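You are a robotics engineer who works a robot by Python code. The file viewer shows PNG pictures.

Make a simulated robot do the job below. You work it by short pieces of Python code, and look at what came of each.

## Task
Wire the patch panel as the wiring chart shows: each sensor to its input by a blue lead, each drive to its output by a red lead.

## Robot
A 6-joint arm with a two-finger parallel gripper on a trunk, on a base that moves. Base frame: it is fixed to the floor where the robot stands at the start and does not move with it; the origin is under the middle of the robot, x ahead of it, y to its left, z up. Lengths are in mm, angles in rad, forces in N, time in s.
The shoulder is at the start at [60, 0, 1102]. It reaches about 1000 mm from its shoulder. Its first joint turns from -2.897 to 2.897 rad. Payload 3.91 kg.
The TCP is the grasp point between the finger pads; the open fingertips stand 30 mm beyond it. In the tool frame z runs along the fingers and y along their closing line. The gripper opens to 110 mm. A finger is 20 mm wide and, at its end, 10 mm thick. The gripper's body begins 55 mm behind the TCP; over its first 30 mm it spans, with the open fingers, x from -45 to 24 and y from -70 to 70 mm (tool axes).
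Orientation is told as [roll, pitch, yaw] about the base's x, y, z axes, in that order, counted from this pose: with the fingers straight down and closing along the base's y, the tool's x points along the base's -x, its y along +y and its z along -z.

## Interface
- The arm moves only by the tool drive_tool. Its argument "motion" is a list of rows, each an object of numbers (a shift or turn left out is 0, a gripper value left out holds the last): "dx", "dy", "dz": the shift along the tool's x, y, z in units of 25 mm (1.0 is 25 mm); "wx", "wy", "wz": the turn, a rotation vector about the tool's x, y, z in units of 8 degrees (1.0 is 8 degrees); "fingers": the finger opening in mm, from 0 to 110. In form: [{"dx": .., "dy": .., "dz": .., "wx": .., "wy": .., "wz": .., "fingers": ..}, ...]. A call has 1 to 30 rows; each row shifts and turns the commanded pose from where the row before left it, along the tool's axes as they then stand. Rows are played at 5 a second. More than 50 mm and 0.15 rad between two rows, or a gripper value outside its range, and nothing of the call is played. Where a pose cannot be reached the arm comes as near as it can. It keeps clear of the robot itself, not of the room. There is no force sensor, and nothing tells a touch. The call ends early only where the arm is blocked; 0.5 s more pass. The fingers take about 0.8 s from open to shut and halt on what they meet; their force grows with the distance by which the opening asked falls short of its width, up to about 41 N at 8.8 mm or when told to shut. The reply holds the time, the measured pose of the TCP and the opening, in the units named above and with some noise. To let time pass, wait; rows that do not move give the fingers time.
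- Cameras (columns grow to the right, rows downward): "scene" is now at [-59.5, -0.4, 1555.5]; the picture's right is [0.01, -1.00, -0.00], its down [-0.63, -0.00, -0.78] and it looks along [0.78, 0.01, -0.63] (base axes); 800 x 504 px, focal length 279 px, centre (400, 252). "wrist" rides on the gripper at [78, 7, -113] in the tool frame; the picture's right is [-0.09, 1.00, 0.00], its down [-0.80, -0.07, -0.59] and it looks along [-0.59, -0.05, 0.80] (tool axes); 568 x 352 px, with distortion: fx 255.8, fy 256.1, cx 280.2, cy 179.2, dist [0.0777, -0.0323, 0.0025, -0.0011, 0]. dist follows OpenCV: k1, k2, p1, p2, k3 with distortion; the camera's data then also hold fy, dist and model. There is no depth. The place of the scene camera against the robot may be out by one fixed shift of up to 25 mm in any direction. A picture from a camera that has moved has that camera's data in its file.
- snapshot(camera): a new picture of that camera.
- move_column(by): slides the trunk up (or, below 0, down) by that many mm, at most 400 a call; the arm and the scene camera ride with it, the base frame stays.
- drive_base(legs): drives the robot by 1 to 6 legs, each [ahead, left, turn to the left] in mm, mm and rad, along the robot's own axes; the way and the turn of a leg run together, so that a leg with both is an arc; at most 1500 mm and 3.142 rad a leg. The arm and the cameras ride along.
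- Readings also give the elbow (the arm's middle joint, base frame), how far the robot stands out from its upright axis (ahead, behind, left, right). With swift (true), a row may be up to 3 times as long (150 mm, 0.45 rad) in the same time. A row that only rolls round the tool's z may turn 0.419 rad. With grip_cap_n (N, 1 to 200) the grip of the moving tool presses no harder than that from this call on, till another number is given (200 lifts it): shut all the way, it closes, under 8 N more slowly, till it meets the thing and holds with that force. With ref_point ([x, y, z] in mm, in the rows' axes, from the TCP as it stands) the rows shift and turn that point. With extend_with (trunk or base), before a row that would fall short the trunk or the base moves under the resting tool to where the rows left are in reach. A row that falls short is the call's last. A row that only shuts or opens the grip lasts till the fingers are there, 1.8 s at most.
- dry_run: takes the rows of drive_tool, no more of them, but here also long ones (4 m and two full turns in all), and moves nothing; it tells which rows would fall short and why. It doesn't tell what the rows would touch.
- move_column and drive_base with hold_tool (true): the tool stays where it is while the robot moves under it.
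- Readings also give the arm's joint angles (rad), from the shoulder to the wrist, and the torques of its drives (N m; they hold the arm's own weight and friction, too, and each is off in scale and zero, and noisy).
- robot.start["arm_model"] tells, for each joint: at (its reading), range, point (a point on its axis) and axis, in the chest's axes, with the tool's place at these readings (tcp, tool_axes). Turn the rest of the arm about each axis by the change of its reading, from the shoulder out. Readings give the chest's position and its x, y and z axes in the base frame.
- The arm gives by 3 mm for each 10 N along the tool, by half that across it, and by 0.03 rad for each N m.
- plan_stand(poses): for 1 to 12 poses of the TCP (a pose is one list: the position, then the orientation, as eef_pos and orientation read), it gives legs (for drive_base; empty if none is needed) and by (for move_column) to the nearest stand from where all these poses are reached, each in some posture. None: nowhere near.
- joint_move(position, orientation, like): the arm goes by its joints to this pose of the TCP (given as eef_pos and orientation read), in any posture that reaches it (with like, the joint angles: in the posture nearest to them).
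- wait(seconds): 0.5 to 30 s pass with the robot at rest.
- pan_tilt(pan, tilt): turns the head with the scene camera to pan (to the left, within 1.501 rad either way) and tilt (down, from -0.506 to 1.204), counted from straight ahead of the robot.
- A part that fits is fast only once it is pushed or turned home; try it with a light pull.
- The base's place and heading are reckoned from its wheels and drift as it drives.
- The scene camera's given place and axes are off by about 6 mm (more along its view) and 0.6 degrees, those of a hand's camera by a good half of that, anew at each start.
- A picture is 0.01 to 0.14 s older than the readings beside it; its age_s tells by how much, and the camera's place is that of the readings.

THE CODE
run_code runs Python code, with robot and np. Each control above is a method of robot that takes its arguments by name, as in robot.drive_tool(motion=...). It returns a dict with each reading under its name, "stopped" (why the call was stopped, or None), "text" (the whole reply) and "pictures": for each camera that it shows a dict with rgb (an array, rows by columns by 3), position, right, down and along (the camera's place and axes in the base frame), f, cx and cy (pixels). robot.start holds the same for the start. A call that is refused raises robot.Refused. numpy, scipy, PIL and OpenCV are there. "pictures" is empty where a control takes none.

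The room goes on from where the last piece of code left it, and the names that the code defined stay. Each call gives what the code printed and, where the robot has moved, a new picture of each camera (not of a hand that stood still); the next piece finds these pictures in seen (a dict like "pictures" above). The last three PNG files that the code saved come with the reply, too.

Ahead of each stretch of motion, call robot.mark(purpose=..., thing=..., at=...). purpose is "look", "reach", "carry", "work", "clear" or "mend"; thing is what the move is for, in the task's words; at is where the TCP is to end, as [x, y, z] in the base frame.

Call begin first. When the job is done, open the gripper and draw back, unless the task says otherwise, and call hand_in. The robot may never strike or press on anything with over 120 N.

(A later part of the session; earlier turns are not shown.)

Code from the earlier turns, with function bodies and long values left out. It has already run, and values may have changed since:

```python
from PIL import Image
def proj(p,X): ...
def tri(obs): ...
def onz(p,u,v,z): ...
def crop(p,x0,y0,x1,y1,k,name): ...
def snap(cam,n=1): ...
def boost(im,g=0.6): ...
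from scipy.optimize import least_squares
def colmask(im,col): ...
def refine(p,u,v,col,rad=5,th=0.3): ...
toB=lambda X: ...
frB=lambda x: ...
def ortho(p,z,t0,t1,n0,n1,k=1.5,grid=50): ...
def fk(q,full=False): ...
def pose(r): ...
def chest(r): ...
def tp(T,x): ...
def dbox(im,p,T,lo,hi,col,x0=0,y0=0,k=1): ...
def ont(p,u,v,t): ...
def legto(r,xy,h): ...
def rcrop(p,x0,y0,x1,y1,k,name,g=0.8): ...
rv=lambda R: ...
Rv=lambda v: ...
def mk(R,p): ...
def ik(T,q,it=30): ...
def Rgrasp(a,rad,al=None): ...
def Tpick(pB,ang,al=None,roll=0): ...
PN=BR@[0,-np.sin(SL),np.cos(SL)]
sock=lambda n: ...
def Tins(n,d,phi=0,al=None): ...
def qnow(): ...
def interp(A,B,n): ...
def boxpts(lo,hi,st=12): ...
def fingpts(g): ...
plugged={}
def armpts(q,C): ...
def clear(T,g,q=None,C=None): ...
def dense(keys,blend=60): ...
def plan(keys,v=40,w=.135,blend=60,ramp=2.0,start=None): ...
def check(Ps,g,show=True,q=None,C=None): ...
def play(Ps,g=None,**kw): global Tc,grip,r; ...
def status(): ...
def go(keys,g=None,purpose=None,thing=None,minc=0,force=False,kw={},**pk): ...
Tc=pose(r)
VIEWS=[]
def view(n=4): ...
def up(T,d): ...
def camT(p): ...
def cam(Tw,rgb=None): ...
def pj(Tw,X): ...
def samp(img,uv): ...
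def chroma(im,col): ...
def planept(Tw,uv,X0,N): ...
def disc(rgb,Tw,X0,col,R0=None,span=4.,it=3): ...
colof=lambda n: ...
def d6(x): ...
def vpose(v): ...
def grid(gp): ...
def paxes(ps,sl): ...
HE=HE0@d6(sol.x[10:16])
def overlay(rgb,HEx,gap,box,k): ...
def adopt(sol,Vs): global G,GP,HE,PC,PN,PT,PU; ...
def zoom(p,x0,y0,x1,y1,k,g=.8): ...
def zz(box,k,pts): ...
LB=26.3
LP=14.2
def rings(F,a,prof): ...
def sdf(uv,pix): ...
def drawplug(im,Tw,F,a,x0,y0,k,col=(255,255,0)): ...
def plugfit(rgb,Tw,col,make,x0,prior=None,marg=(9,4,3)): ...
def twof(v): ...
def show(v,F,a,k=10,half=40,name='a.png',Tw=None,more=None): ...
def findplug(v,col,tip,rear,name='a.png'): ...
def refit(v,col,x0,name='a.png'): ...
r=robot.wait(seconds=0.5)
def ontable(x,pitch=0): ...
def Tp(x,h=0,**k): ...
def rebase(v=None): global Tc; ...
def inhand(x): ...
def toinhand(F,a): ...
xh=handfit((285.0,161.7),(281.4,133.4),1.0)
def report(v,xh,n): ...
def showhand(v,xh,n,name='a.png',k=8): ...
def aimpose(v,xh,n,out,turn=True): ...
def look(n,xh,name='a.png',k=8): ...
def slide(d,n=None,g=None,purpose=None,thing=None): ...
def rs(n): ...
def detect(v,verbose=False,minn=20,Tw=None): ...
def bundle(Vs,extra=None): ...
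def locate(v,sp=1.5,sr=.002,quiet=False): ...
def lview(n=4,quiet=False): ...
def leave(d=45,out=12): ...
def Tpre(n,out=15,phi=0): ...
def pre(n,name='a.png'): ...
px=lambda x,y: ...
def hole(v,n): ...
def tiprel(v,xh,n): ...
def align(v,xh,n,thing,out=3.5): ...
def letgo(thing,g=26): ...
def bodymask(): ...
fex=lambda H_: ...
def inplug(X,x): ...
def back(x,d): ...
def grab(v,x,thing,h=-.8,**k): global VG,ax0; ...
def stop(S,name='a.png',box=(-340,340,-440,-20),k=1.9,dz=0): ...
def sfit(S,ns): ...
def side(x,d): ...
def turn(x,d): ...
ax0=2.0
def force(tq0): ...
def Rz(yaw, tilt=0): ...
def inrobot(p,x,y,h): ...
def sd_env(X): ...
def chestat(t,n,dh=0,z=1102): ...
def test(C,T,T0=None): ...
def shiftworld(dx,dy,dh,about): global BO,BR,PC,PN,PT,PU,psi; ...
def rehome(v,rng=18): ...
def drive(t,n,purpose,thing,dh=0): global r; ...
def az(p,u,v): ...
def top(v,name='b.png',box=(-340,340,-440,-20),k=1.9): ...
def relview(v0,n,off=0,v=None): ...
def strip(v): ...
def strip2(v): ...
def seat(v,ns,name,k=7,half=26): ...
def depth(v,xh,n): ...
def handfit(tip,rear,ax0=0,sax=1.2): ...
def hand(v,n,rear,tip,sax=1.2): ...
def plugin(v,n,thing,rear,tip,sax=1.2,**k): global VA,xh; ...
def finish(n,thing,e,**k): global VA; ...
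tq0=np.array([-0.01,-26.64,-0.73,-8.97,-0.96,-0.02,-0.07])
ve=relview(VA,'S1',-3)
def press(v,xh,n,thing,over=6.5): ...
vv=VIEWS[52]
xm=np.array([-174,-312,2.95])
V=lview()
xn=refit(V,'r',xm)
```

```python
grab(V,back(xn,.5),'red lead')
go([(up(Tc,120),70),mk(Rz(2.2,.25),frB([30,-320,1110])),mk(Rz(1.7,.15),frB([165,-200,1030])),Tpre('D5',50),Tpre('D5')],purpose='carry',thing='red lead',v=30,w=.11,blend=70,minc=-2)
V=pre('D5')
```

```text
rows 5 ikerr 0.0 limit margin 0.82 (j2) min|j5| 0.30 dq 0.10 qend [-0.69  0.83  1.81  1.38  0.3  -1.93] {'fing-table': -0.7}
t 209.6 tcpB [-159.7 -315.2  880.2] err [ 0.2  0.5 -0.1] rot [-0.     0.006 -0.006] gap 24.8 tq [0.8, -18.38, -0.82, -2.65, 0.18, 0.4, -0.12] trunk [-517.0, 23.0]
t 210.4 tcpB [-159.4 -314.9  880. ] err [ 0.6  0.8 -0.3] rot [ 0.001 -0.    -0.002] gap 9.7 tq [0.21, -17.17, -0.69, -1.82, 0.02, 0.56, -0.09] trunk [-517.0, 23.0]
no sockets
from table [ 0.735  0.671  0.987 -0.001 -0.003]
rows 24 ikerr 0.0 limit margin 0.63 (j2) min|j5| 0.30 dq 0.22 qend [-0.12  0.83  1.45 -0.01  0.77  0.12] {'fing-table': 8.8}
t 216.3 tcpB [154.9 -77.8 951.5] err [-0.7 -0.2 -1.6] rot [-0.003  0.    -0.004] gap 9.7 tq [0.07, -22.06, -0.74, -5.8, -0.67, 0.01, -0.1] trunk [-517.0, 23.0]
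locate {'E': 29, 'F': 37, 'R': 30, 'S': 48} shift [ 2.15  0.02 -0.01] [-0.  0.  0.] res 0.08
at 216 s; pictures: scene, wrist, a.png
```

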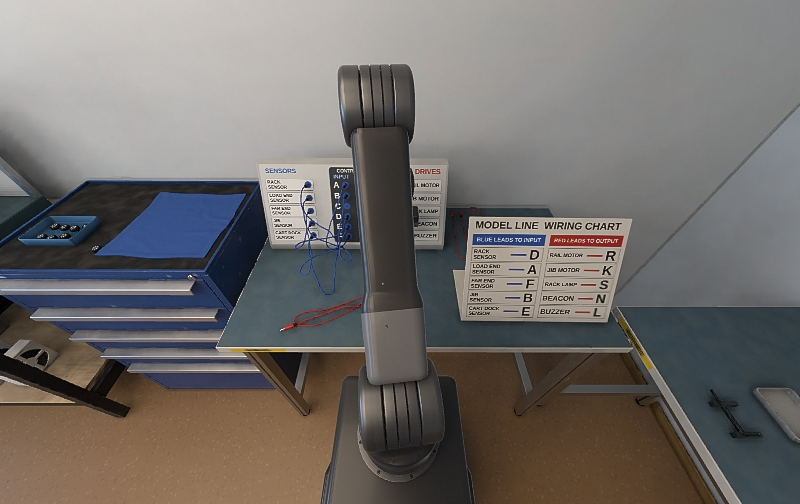

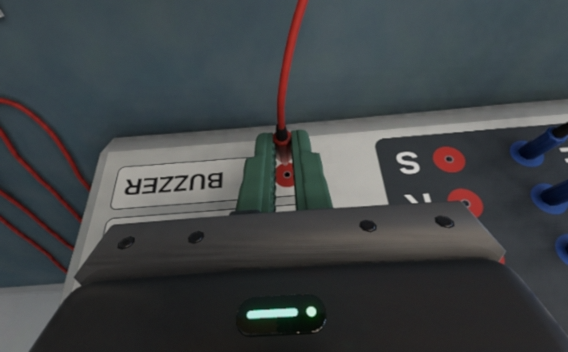

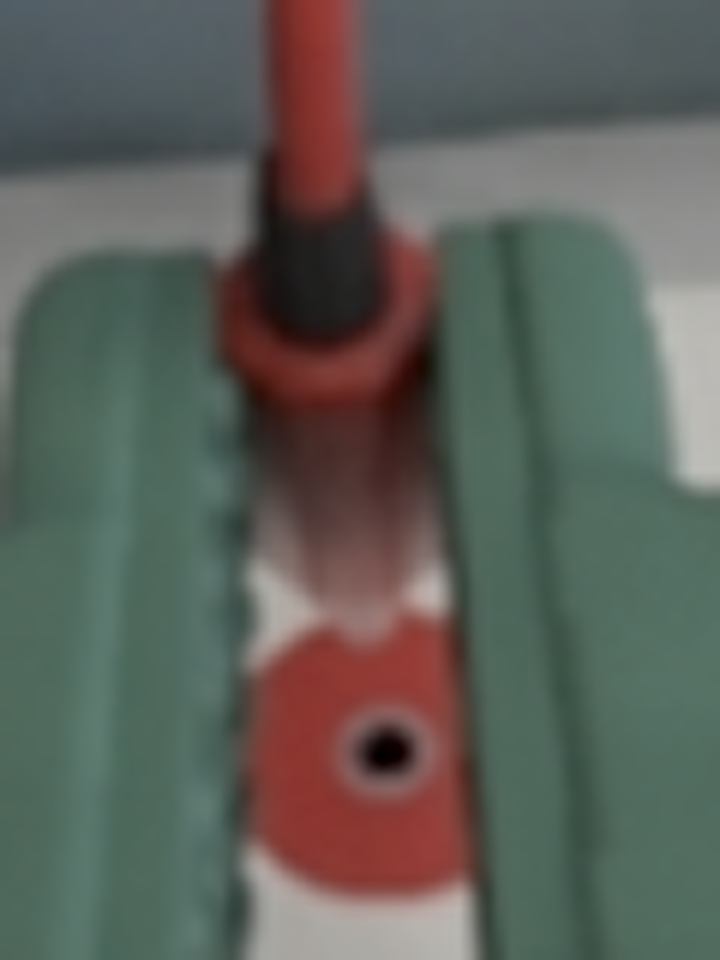

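```python
ok=plugin(V,'D5','red lead',(326,346),(366,650))
```

```text
in hand [ 1.114 -0.149 -0.442 -0.045 -0.004] [ 0.   0.  -0.  -0.1  0.3  0.3]
hole [286.705 174.16 ] model [286.65  174.149] contrast 70
tip rel. socket (t,u,out) [ 0.43 -1.94 12.88] axis [-0.001 -0.044 -0.999]
rows 3 ikerr 0.0 limit margin 1.19 (j2) min|j5| 0.71 dq 0.03 qend [-0.12  0.84  1.46 -0.02  0.71  0.12] {'fing-panel': 24.8}
t 217.3 tcpB [154.7 -70.6 948.6] err [-0.8 -0.5  0.1] rot [-0.     0.002  0.001] gap 9.7 tq [0.03, -22.49, -0.84, -5.7, -0.68, -0.07, -0.11] trunk [-517.0, 23.0]
aligned [-0.34 -0.    4.84] (4, 0.06)
pressed [  0.01  -0.1  -15.39] depth -15.2 (3, 0.09) N 13.0
pulled 8.1 [  0.16   0.2  -15.01] depth -15.5 N -3.7 (3, 0.16)
HOLDS
at 219 s; pictures: scene, wrist, a.png, b.png
```

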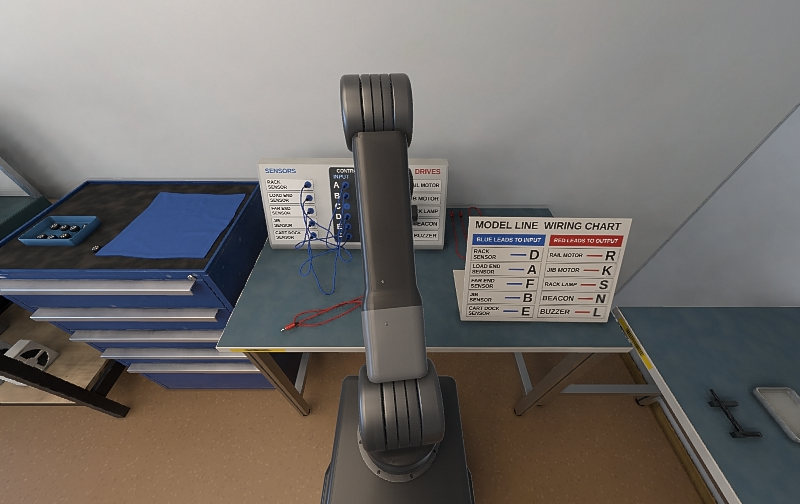

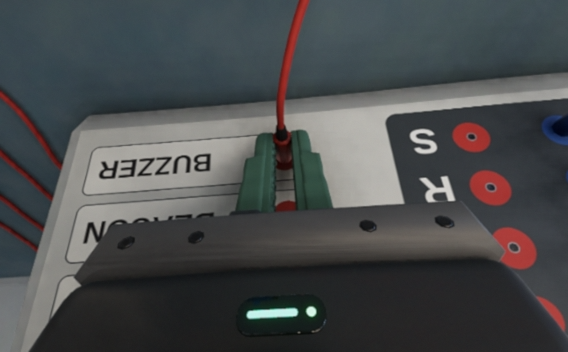

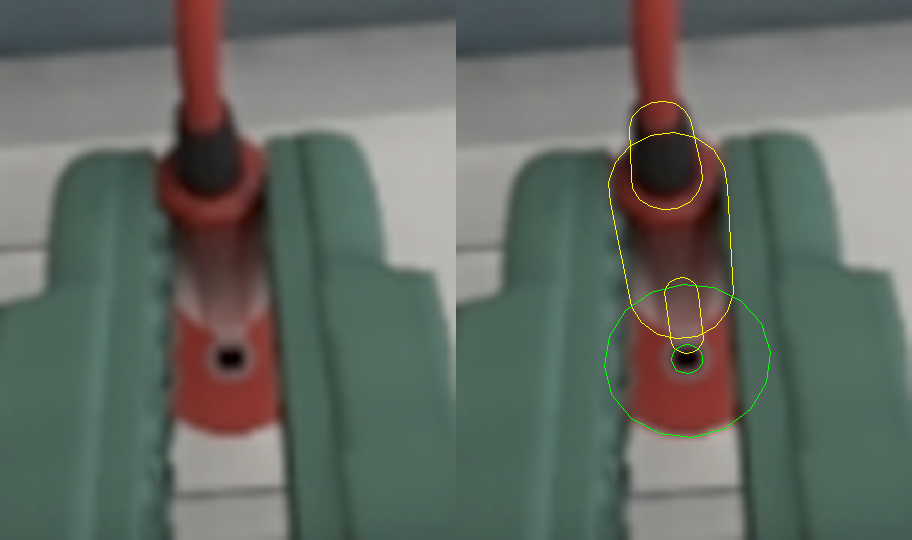

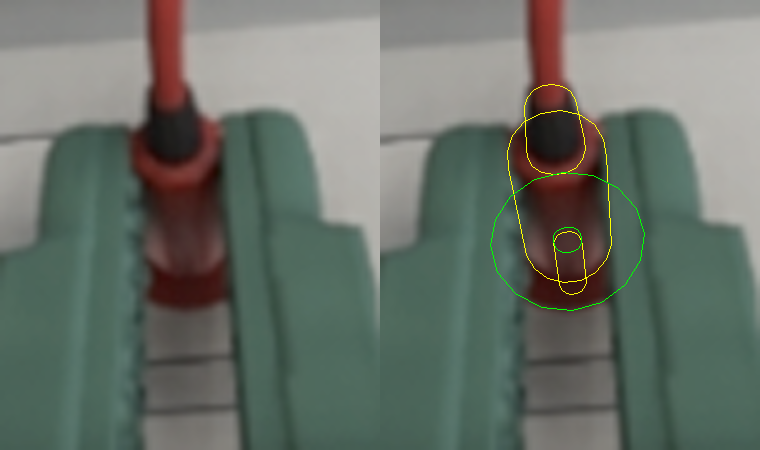

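```python
letgo('red lead',20)
go([leave(),mk(Rz(.8,.1),frB([60,-290,1060]))],purpose='reach',thing='red lead',minc=-1,blend=40)
Vm=lview();top(Vm,box=(-150,340,-440,-20),k=2.3)
```

```text
rows 10 ikerr 0.0 limit margin 0.69 (j2) min|j5| 0.72 dq 0.19 qend [-0.53  0.31  1.96 -0.13  0.85  1.38] {'fing-panel': 16.3, 'fing-plugs': 5.1}
t 223.0 tcpB [  61.  -290.3 1061.2] err [ 1.  -0.3  1.2] rot [-0.005  0.001  0.002] gap 19.9 tq [0.72, -10.32, -0.7, -6.42, -0.58, 0.22, -0.17] trunk [-517.0, 23.0]
locate {'C': 32, 'D': 26, 'E': 22, 'F': 21, 'L': 21, 'R': 35, 'S': 48} shift [ 1.55  0.69 -0.27] [-0.    -0.     0.001] res 0.27
at 223 s; pictures: scene, wrist, b.png
```

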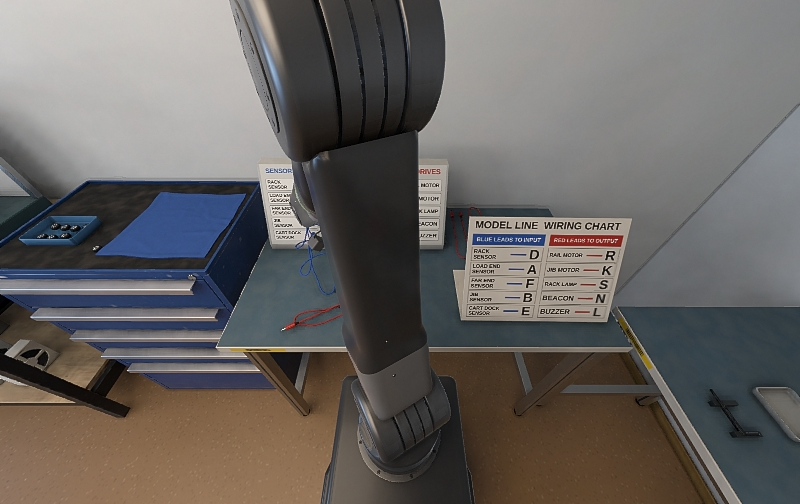

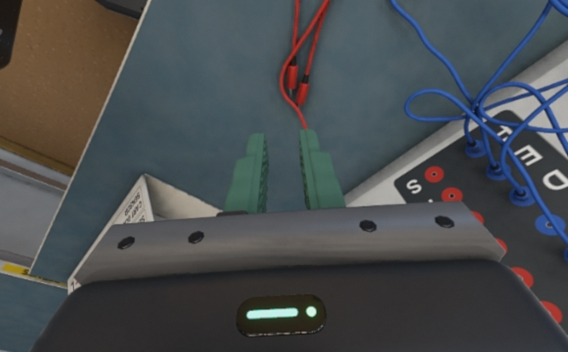

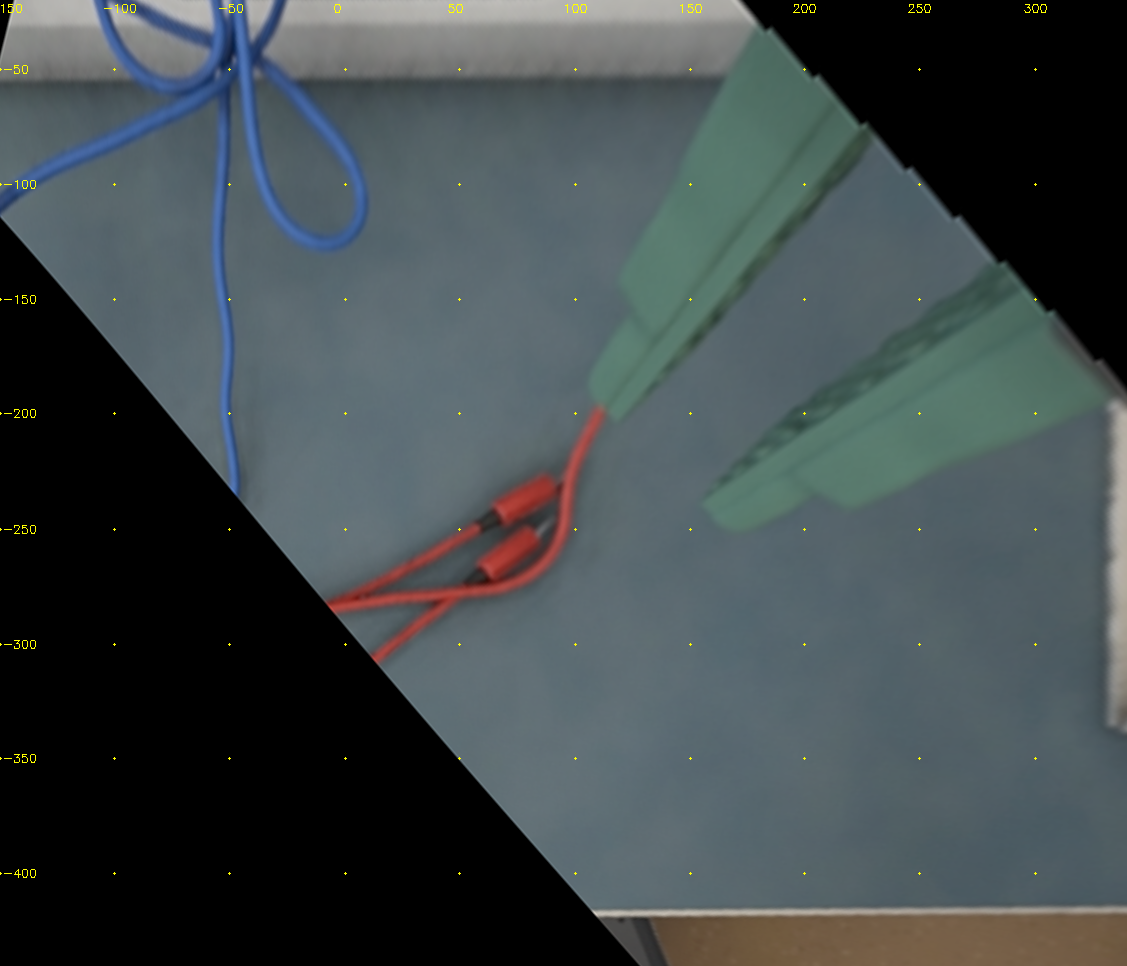

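```python
xm=refit(Vm,'r',[76,-237,.48],None)
go([Tp(back(xm,6),28)],g=17,purpose='reach',thing='red lead',minc=-1,v=30)
V=lview();xn=refit(V,'r',xm)
Image.fromarray(zoom(V,200,50,370,190,6,.7)).save('b.png')
```

```text
plug [  75.653 -238.896    0.522] from [  76.   -237.      0.48] rms 0.157
rows 8 ikerr 0.0 limit margin 0.31 (j5) min|j5| 0.56 dq 0.25 qend [-0.6   0.81  2.08 -1.11  0.59  2.7 ] {}
t 225.6 tcpB [  58.4 -249.4  912.2] err [ 0.6 -0.3  3.1] rot [-0.002  0.007  0.005] gap 16.7 tq [0.53, -17.62, -0.77, -1.27, -0.2, 0.52, -0.08] trunk [-517.0, 23.0]
locate {'S': 45} shift [ 0.01 -0.37 -0.07] [ 0.  0. -0.] res 0.00
plug [  75.037 -239.816    0.528] from [  75.653 -238.896    0.522] rms 0.157
at 226 s; pictures: scene, wrist, a.png, b.png
```

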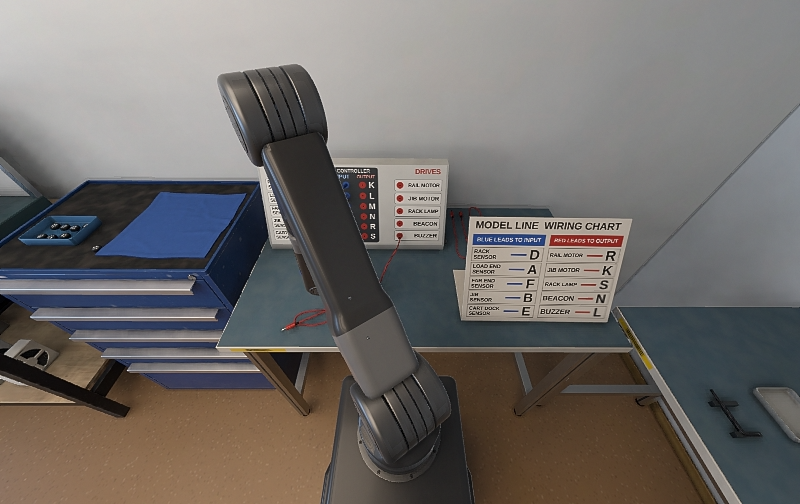

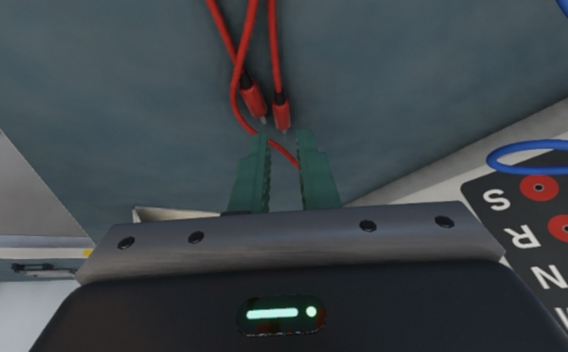

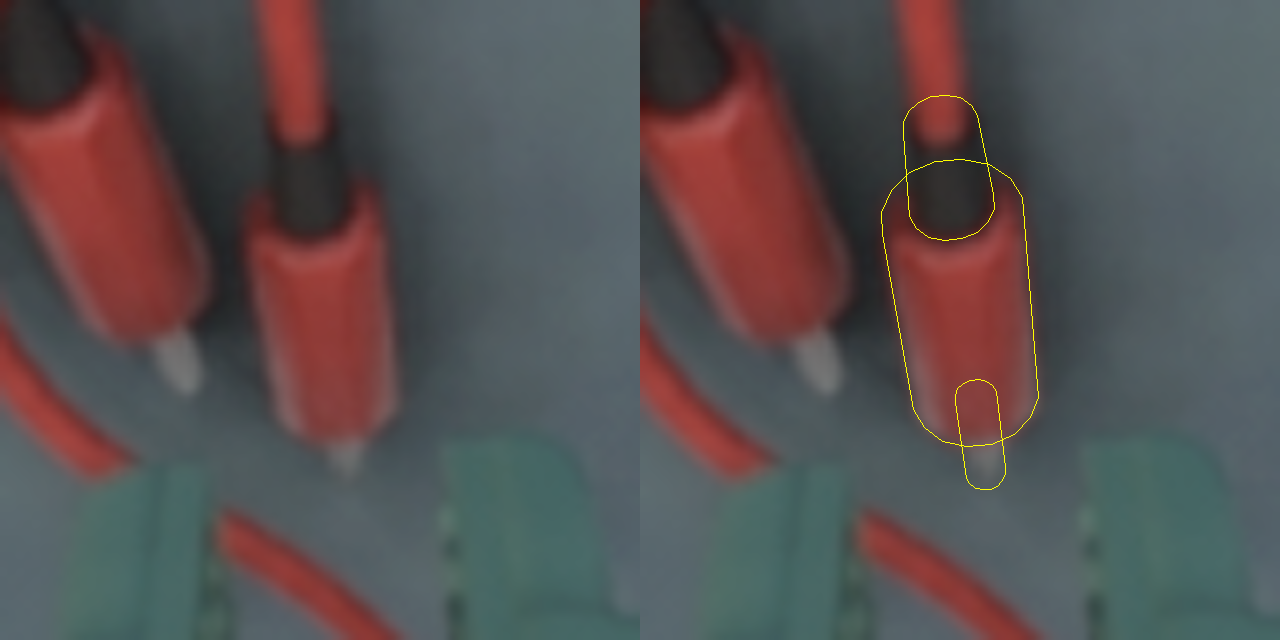

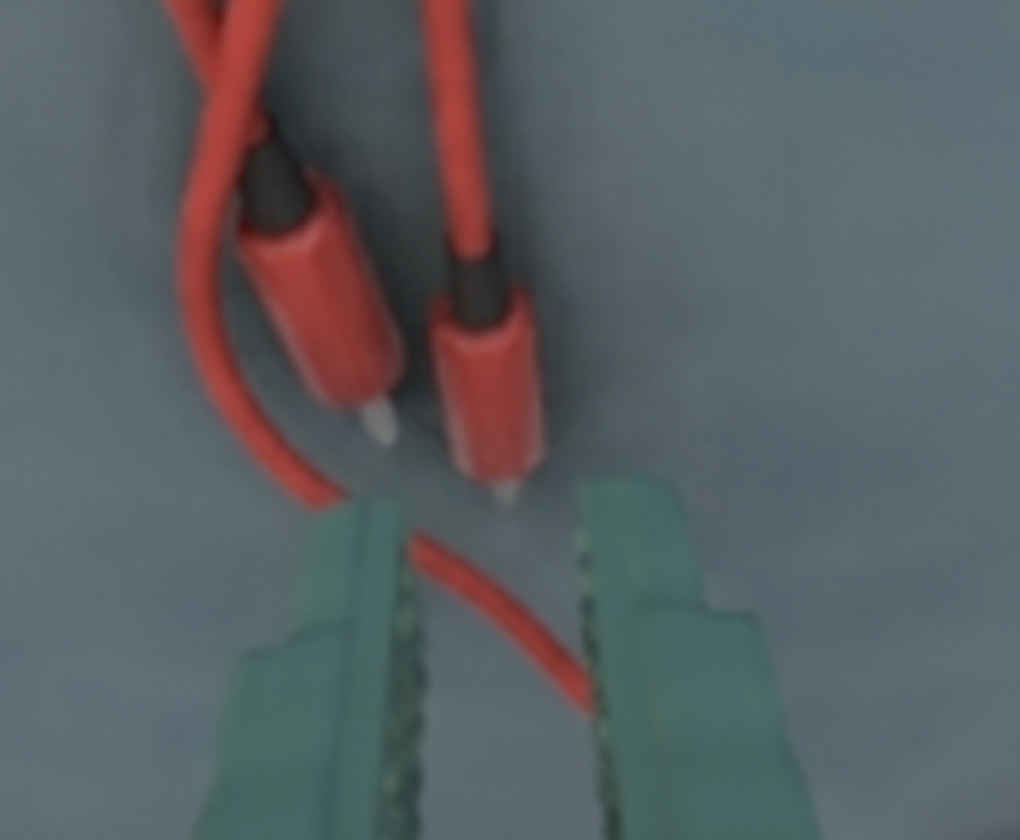

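```python
rebase(V);xp=side(back(xn,28),-1)
go([(Tp(xp,17),8),Tp(xp,-.3)],g=12.5,purpose='reach',thing='red lead',minc=-1,v=14,ramp=1)
Vp=lview(quiet=True);Image.fromarray(zoom(Vp,220,80,350,200,6,.7)).save('a.png')
```

```text
rows 5 ikerr 0.0 limit margin 0.17 (j5) min|j5| 0.57 dq 0.05 qend [-0.65  0.89  2.08 -1.18  0.57  2.83] {'fing-table': -0.2}
t 227.1 tcpB [  35.1 -262.5  888.2] err [-2.7 -2.1  7.4] rot [ 0.005 -0.009 -0.003] gap 12.4 tq [0.85, -9.29, -0.6, 1.39, 0.88, -1.3, -0.08] trunk [-517.0, 23.0]
at 227 s; pictures: scene, wrist, a.png
```

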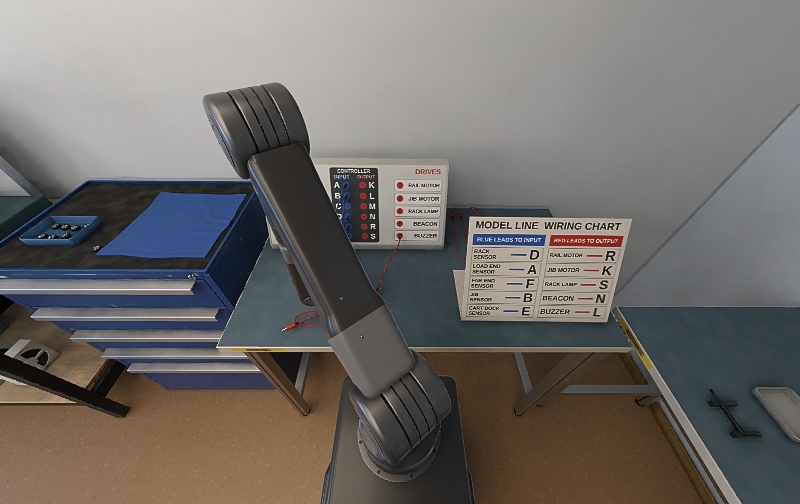

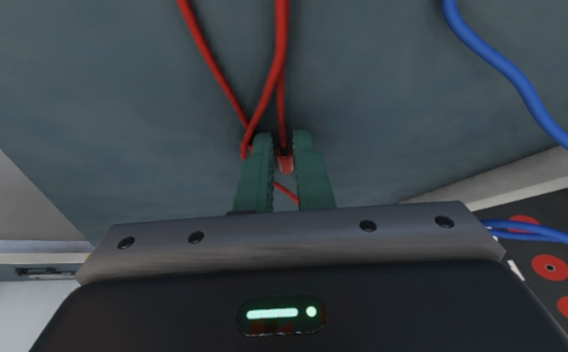

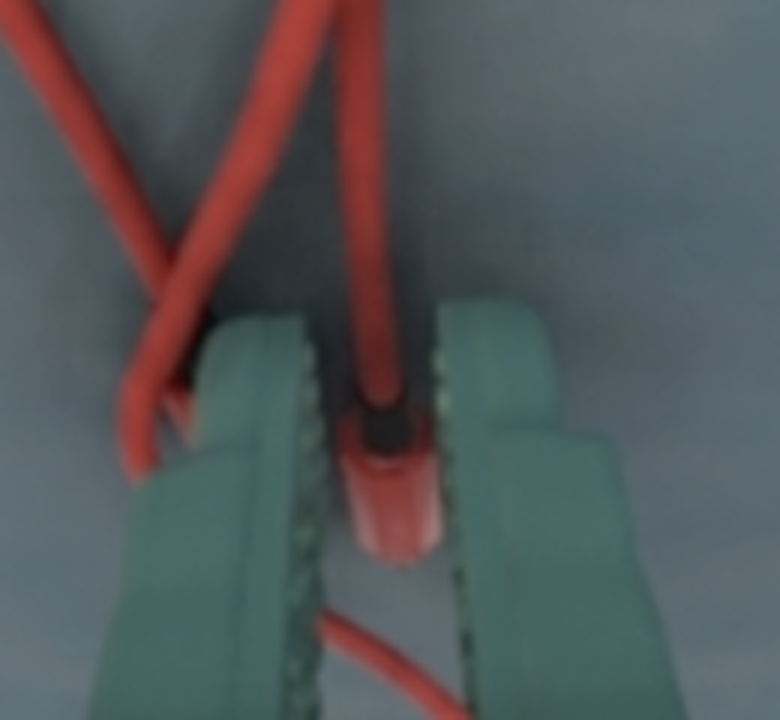

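```python
xp2=side(back(xp,12),-2.5)
go([(Tp(back(xp,1),8.5),3),(Tp(xp2,8),4),Tp(xp2,0)],purpose='mend',thing='red lead',minc=-1,v=7,ramp=.5)
Vp=lview(quiet=True);Image.fromarray(zoom(Vp,220,80,350,200,6,.7)).save('a.png')
```

```text
rows 5 ikerr 0.0 limit margin 0.19 (j5) min|j5| 0.57 dq 0.03 qend [-0.69  0.89  2.07 -1.13  0.58  2.81] {'fing-table': 0.1}
t 228.7 tcpB [  24.5 -263.7  880.8] err [-1.7  0.6 -0.3] rot [ 0.006 -0.002 -0.002] gap 12.7 tq [0.3, -17.82, -0.71, -0.07, 0.01, 0.27, -0.1] trunk [-517.0, 23.0]
at 229 s; pictures: scene, wrist, a.png
```

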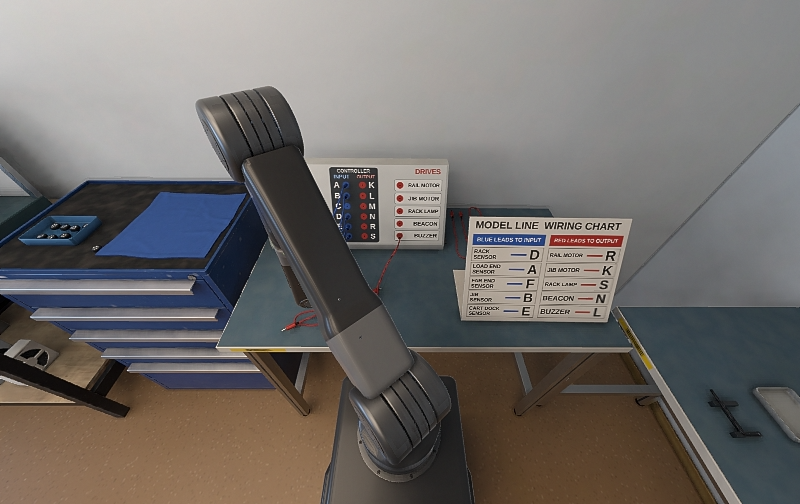

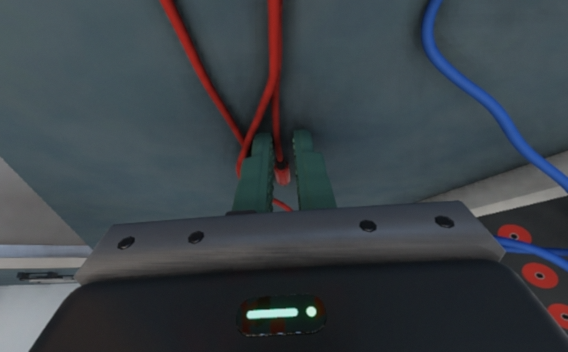

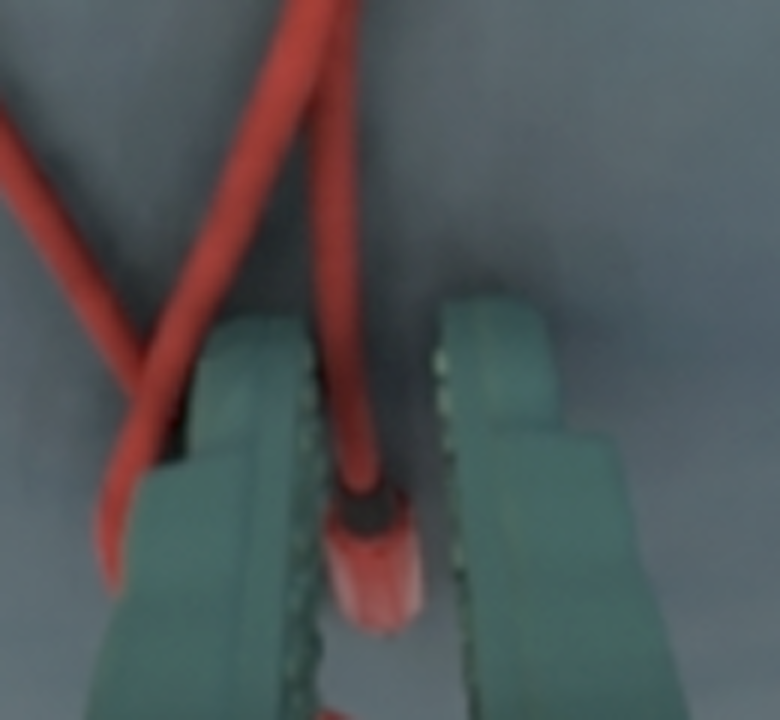

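```python
play([Tc,Tc],g=2);status()
xp3=side(xp2,-21)
go([Tp(xp3,1.)],purpose='work',thing='red lead',minc=-1,v=8,ramp=1)
play([Tc],g=22)
V=lview();xn=refit(V,'r',side(xn,-21))
Image.fromarray(zoom(V,200,80,370,210,6,.7)).save('b.png')
```

```text
t 229.7 tcpB [  24.3 -263.8  880.8] err [-1.9  0.4 -0.3] rot [ 0.003 -0.006 -0.002] gap 2.3 tq [0.36, -17.63, -0.75, 0.38, 0.1, 0.43, -0.13] trunk [-517.0, 23.0]
rows 4 ikerr 0.0 limit margin 0.20 (j5) min|j5| 0.58 dq 0.03 qend [-0.69  0.9   2.   -1.05  0.6   2.72] {'fing-table': 0.3}
t 230.9 tcpB [  15.5 -245.9  881.4] err [-0.1  0.2 -0.7] rot [ 0.007 -0.006 -0.002] gap 1.9 tq [-0.16, -19.23, -0.63, -1.4, -0.02, 0.71, -0.17] trunk [-517.0, 23.0]
no sockets
plug [  62.793 -219.525    0.495] from [  64.449 -221.68     0.528] rms 0.146
at 231 s; pictures: scene, wrist, a.png, b.png
```

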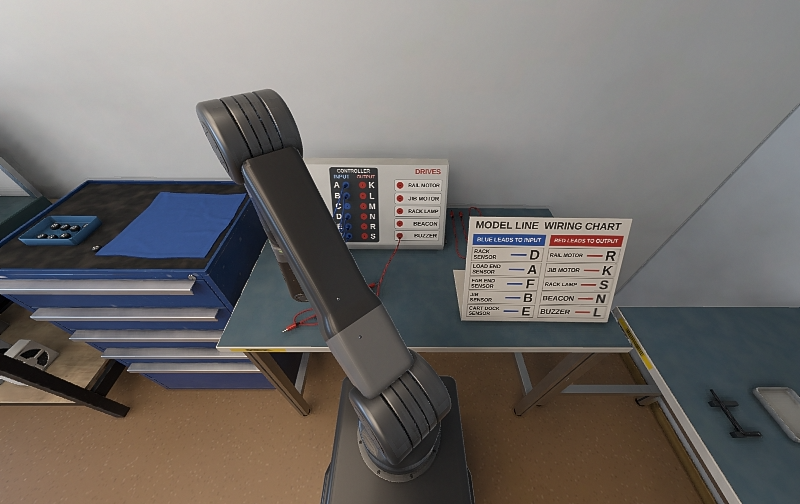

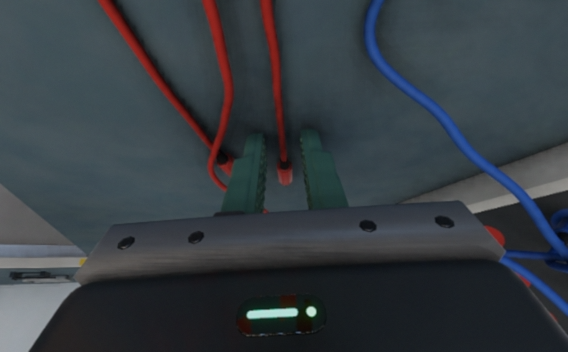

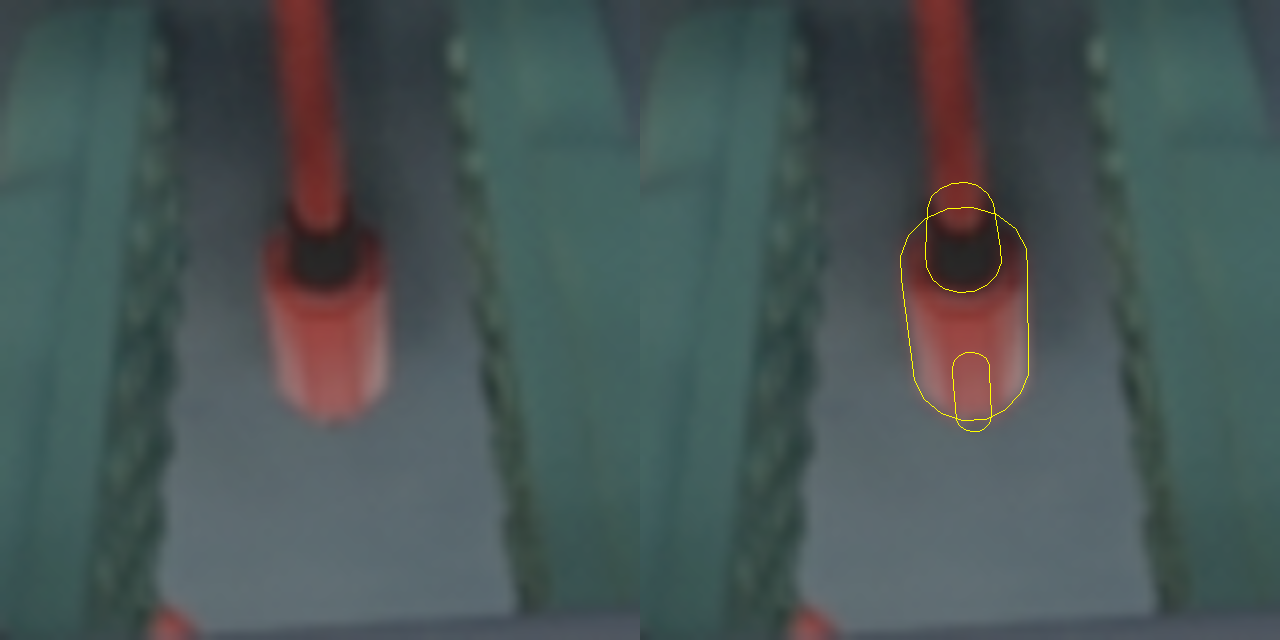

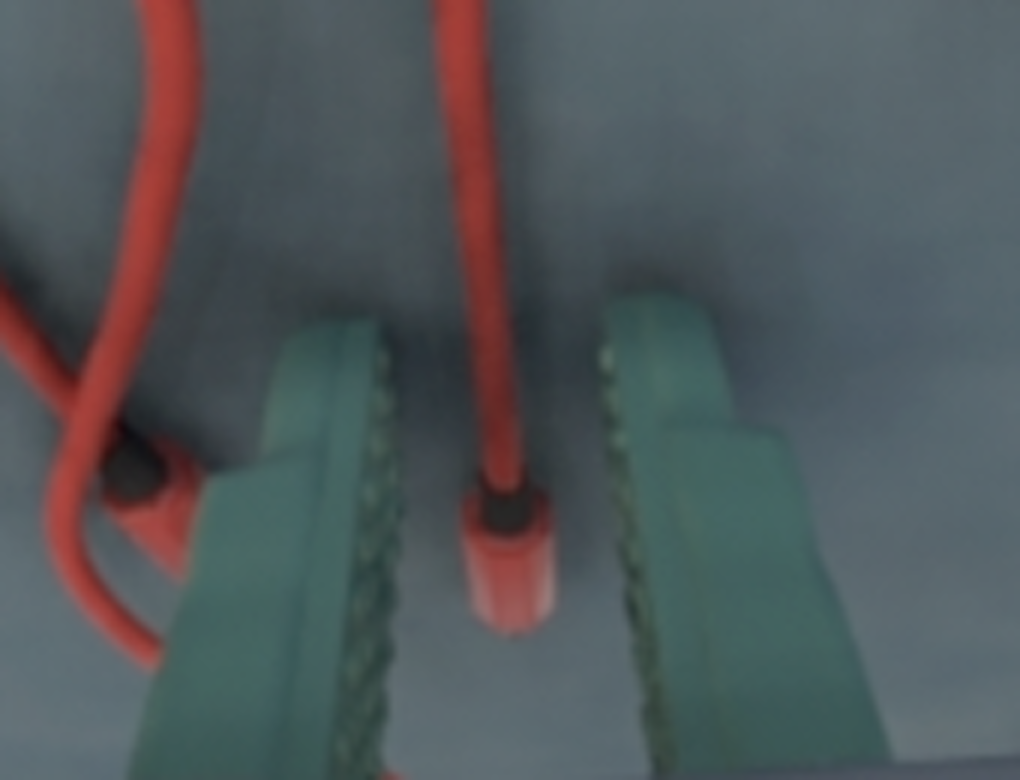

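```python
rebase(V);go([Tp(back(xn,3),2)],purpose='reach',thing='red lead',minc=-1,v=16,ramp=1)
V=lview(quiet=True);xn=refit(V,'r',xn,'b.png')
grab(V,xn,'red lead')
go([(up(Tc,85),50),Tpre('D4',70),Tpre('D4')],purpose='carry',thing='red lead',v=28,w=.11,blend=40,minc=-2)
V=pre('D4')
```

```text
rows 4 ikerr 0.0 limit margin 0.29 (j5) min|j5| 0.59 dq 0.04 qend [-0.59  0.9   2.   -1.1   0.59  2.71] {'fing-table': 0.6}
t 232.6 tcpB [  49.2 -227.7  882.4] err [ 1.8  0.2 -0.7] rot [-0.002  0.001 -0.004] gap 22.0 tq [-0.13, -19.27, -0.56, -1.17, -0.14, 0.57, -0.1] trunk [-517.0, 23.0]
plug [  63.64  -220.148    0.502] from [  62.793 -219.525    0.495] rms 0.182
rows 1 ikerr 0.0 limit margin 0.28 (j5) min|j5| 0.58 dq 0.02 qend [-0.58  0.91  2.01 -1.14  0.58  2.72] {'fing-table': -0.7}
t 233.1 tcpB [  50.  -227.8  882. ] err [-0.9 -0.6  1.7] rot [0.001 0.001 0.001] gap 22.2 tq [0.55, -16.81, -0.54, -0.54, 0.16, 0.46, -0.09] trunk [-517.0, 23.0]
t 233.9 tcpB [  50.  -227.3  882. ] err [-0.9 -0.1  1.7] rot [-0.001 -0.002  0.001] gap 9.8 tq [0.28, -18.0, -0.65, -0.43, -0.01, 0.51, -0.09] trunk [-517.0, 23.0]
from table [ 0.452 -0.561 -0.309 -0.001  0.   ]
rows 17 ikerr 0.0 limit margin 0.28 (j5) min|j5| 0.56 dq 0.25 qend [-0.12  0.8   1.37 -0.01  0.89  0.12] {'fing-table': 9.1}
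t 238.2 tcpB [156.3 -59.  990.9] err [ 0.8  0.4 -1.4] rot [-0.003  0.001  0.007] gap 9.8 tq [0.32, -22.27, -0.48, -6.77, -0.71, 0.05, -0.12] trunk [-517.0, 23.0]
locate {'D': 25, 'E': 36, 'F': 36, 'N': 42, 'R': 48, 'S': 48, 'D4': 25} shift [ 1.21  0.27 -0.06] [-0.  0.  0.] res 0.17
at 238 s; pictures: scene, wrist, b.png, a.png
```

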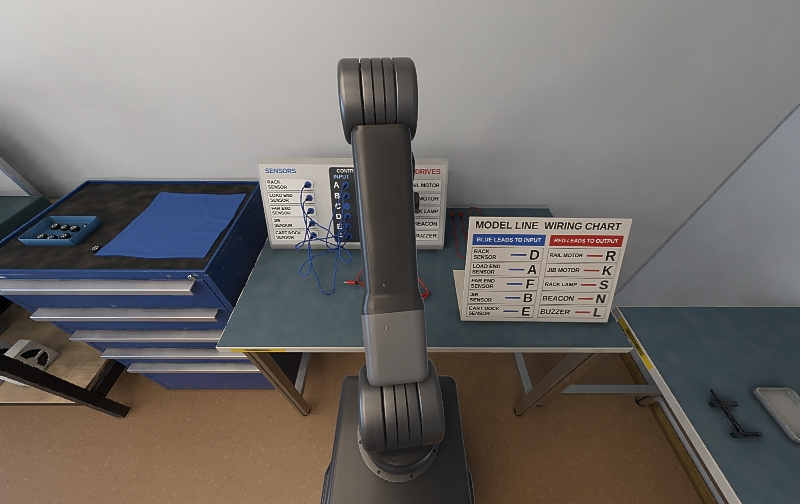

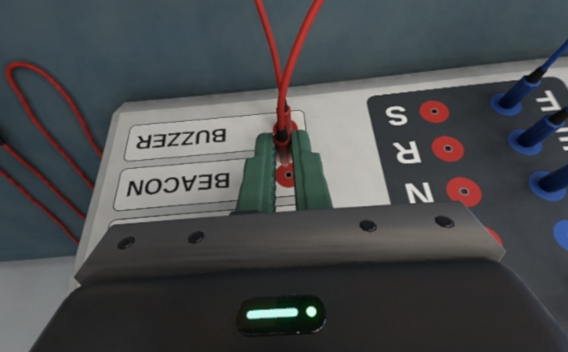

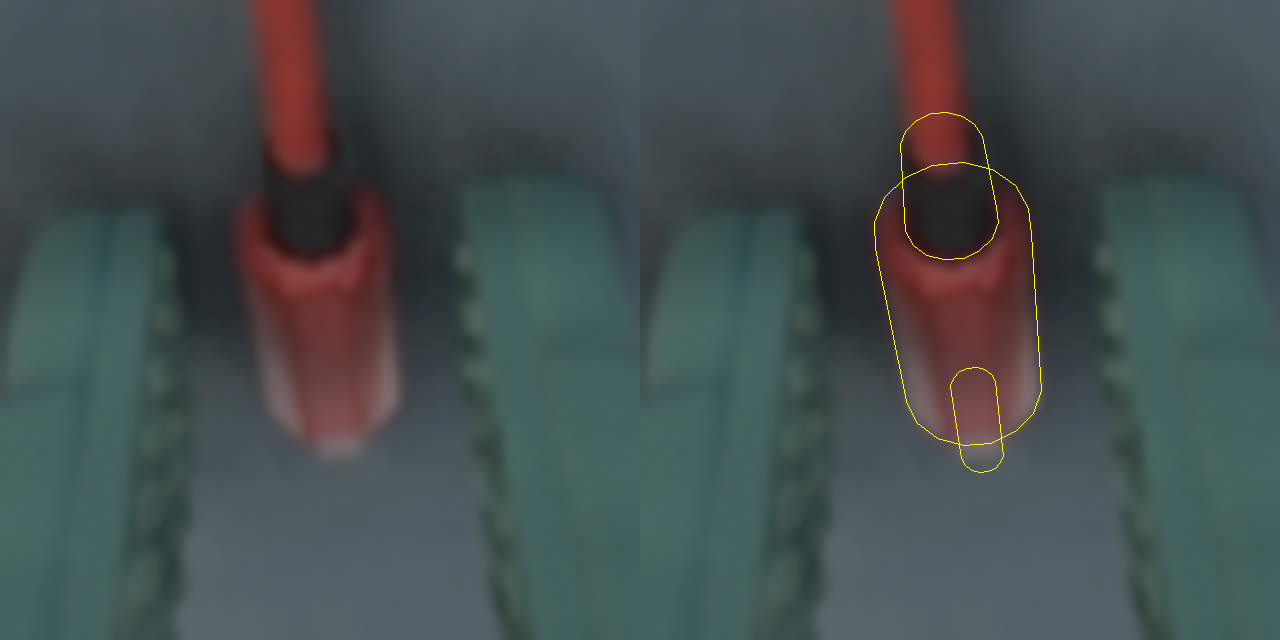

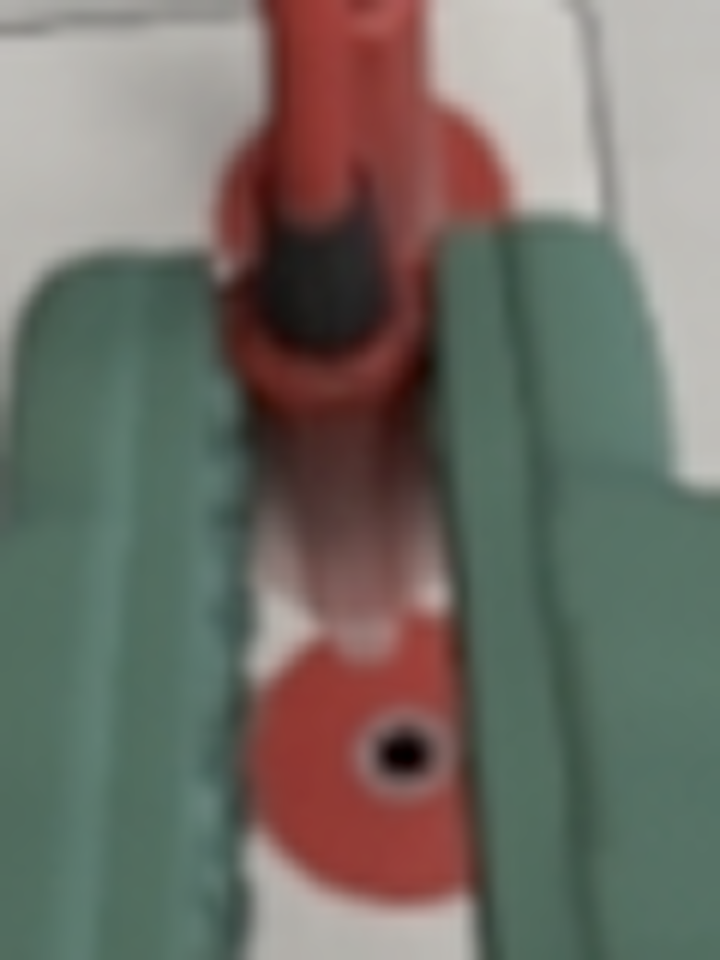

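```python
ok=plugin(V,'D4','red lead',(326,356),(367,667))
```

```text
in hand [ 1.656  0.266 -0.483 -0.027 -0.003] [ 0.  -0.  -0.  -0.3  1.   0.8]
hole [288.221 174.358] model [288.155 174.438] contrast 73
tip rel. socket (t,u,out) [ 1.5  -1.29 12.37] axis [ 0.007 -0.028 -1.   ]
rows 3 ikerr 0.0 limit margin 1.12 (j4) min|j5| 0.85 dq 0.02 qend [-0.12  0.8   1.37 -0.01  0.85  0.12] {}
t 239.1 tcpB [154.8 -52.2 988.3] err [-0.6 -0.2  0.6] rot [ 0.006  0.009 -0.002] gap 9.8 tq [0.67, -22.5, -0.75, -6.55, -0.68, -0.04, -0.18] trunk [-517.0, 23.0]
aligned [-0.45 -0.06  5.15] (6, 0.03)
pressed [  0.04   0.23 -14.14] depth -14.7 (6, 0.1) N 13.6
pulled 8.8 [  0.06   0.3  -14.12] depth -14.8 N -3.1 (6, 0.07)
HOLDS
at 241 s; pictures: scene, wrist, a.png, b.png
```

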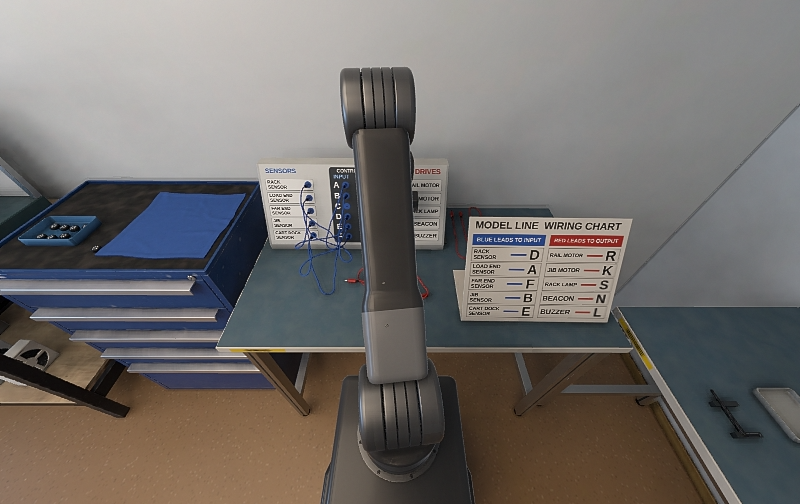

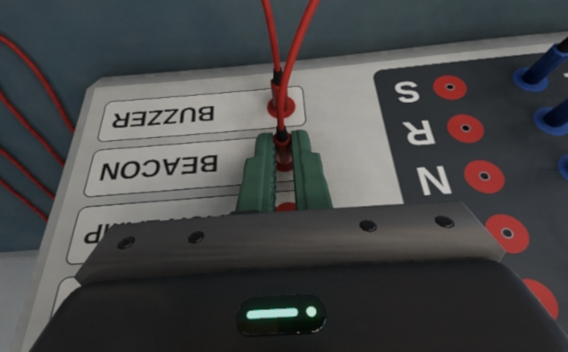

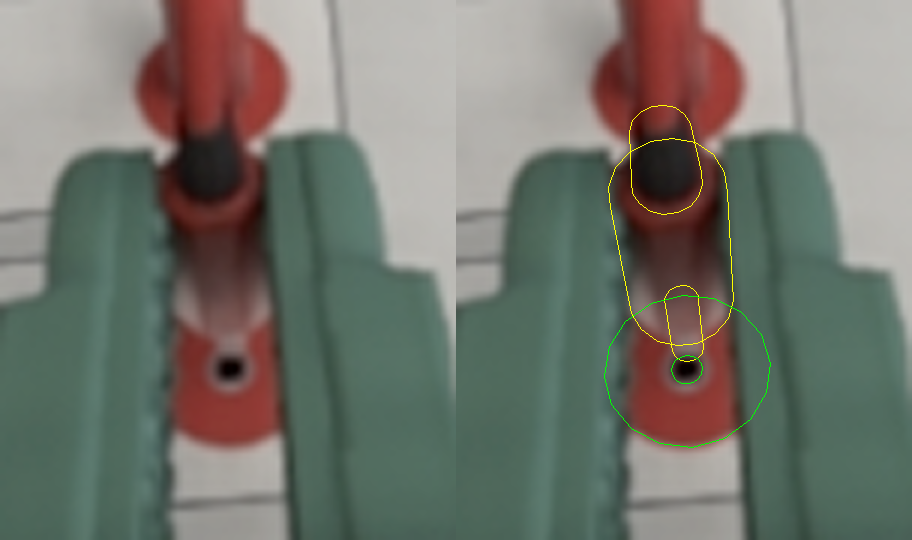

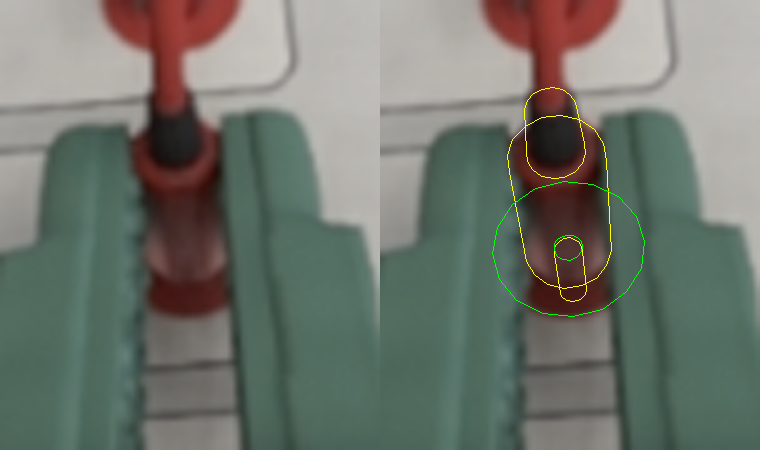

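```python
letgo('red lead',25)
go([leave(),mk(Rz(1.2,-.15),frB([150,-240,1230]))],purpose='clear',thing='red lead',minc=-1,blend=40)
Vm=lview(6);top(Vm,'a.png',box=(-150,340,-400,-20),k=2.6)
drive(285,-655,'reach','red lead')
V=view();rehome(V);top(V,'b.png',box=(-150,340,-400,-20),k=2.6)
```

```text
rows 11 ikerr 0.0 limit margin 0.43 (j4) min|j5| 0.87 dq 0.09 qend [-0.14  0.24  1.45  0.07  1.58  0.51] {'fing-panel': 16.7, 'fing-plugs': 6.9}
t 245.0 tcpB [ 151.3 -241.9 1231.6] err [ 1.3 -1.9  1.6] rot [ 0.004  0.001 -0.   ] gap 24.7 tq [0.52, -11.25, -0.58, -9.03, -0.68, 0.36, -0.16] trunk [-517.0, 23.0]
locate {'S2': 22, 'S3': 34, 'S4': 35, 'S5': 31, 'C': 48, 'D': 33, 'E': 34, 'F': 33, 'M': 22, 'N': 48, 'R': 48, 'S': 48} shift [ 0.78 -0.12 -0.03] [-0.001 -0.     0.   ] res 0.22
drive [  28.325 -126.324   -0.003] None robot [ 284. -656.] tcp [ 280. -215. 1231.]
rehome ['C', 'D', 'E', 'F', 'K', 'L', 'M', 'N', 'R', 'S', 'D2', 'D3', 'D4', 'D5'] coarse [ 0. -3.  0.] fine [-0.271  0.212 -0.002] res 0.26 robot [ 286. -653.] dh -0.002
at 247 s; pictures: scene, wrist, a.png, b.png
```

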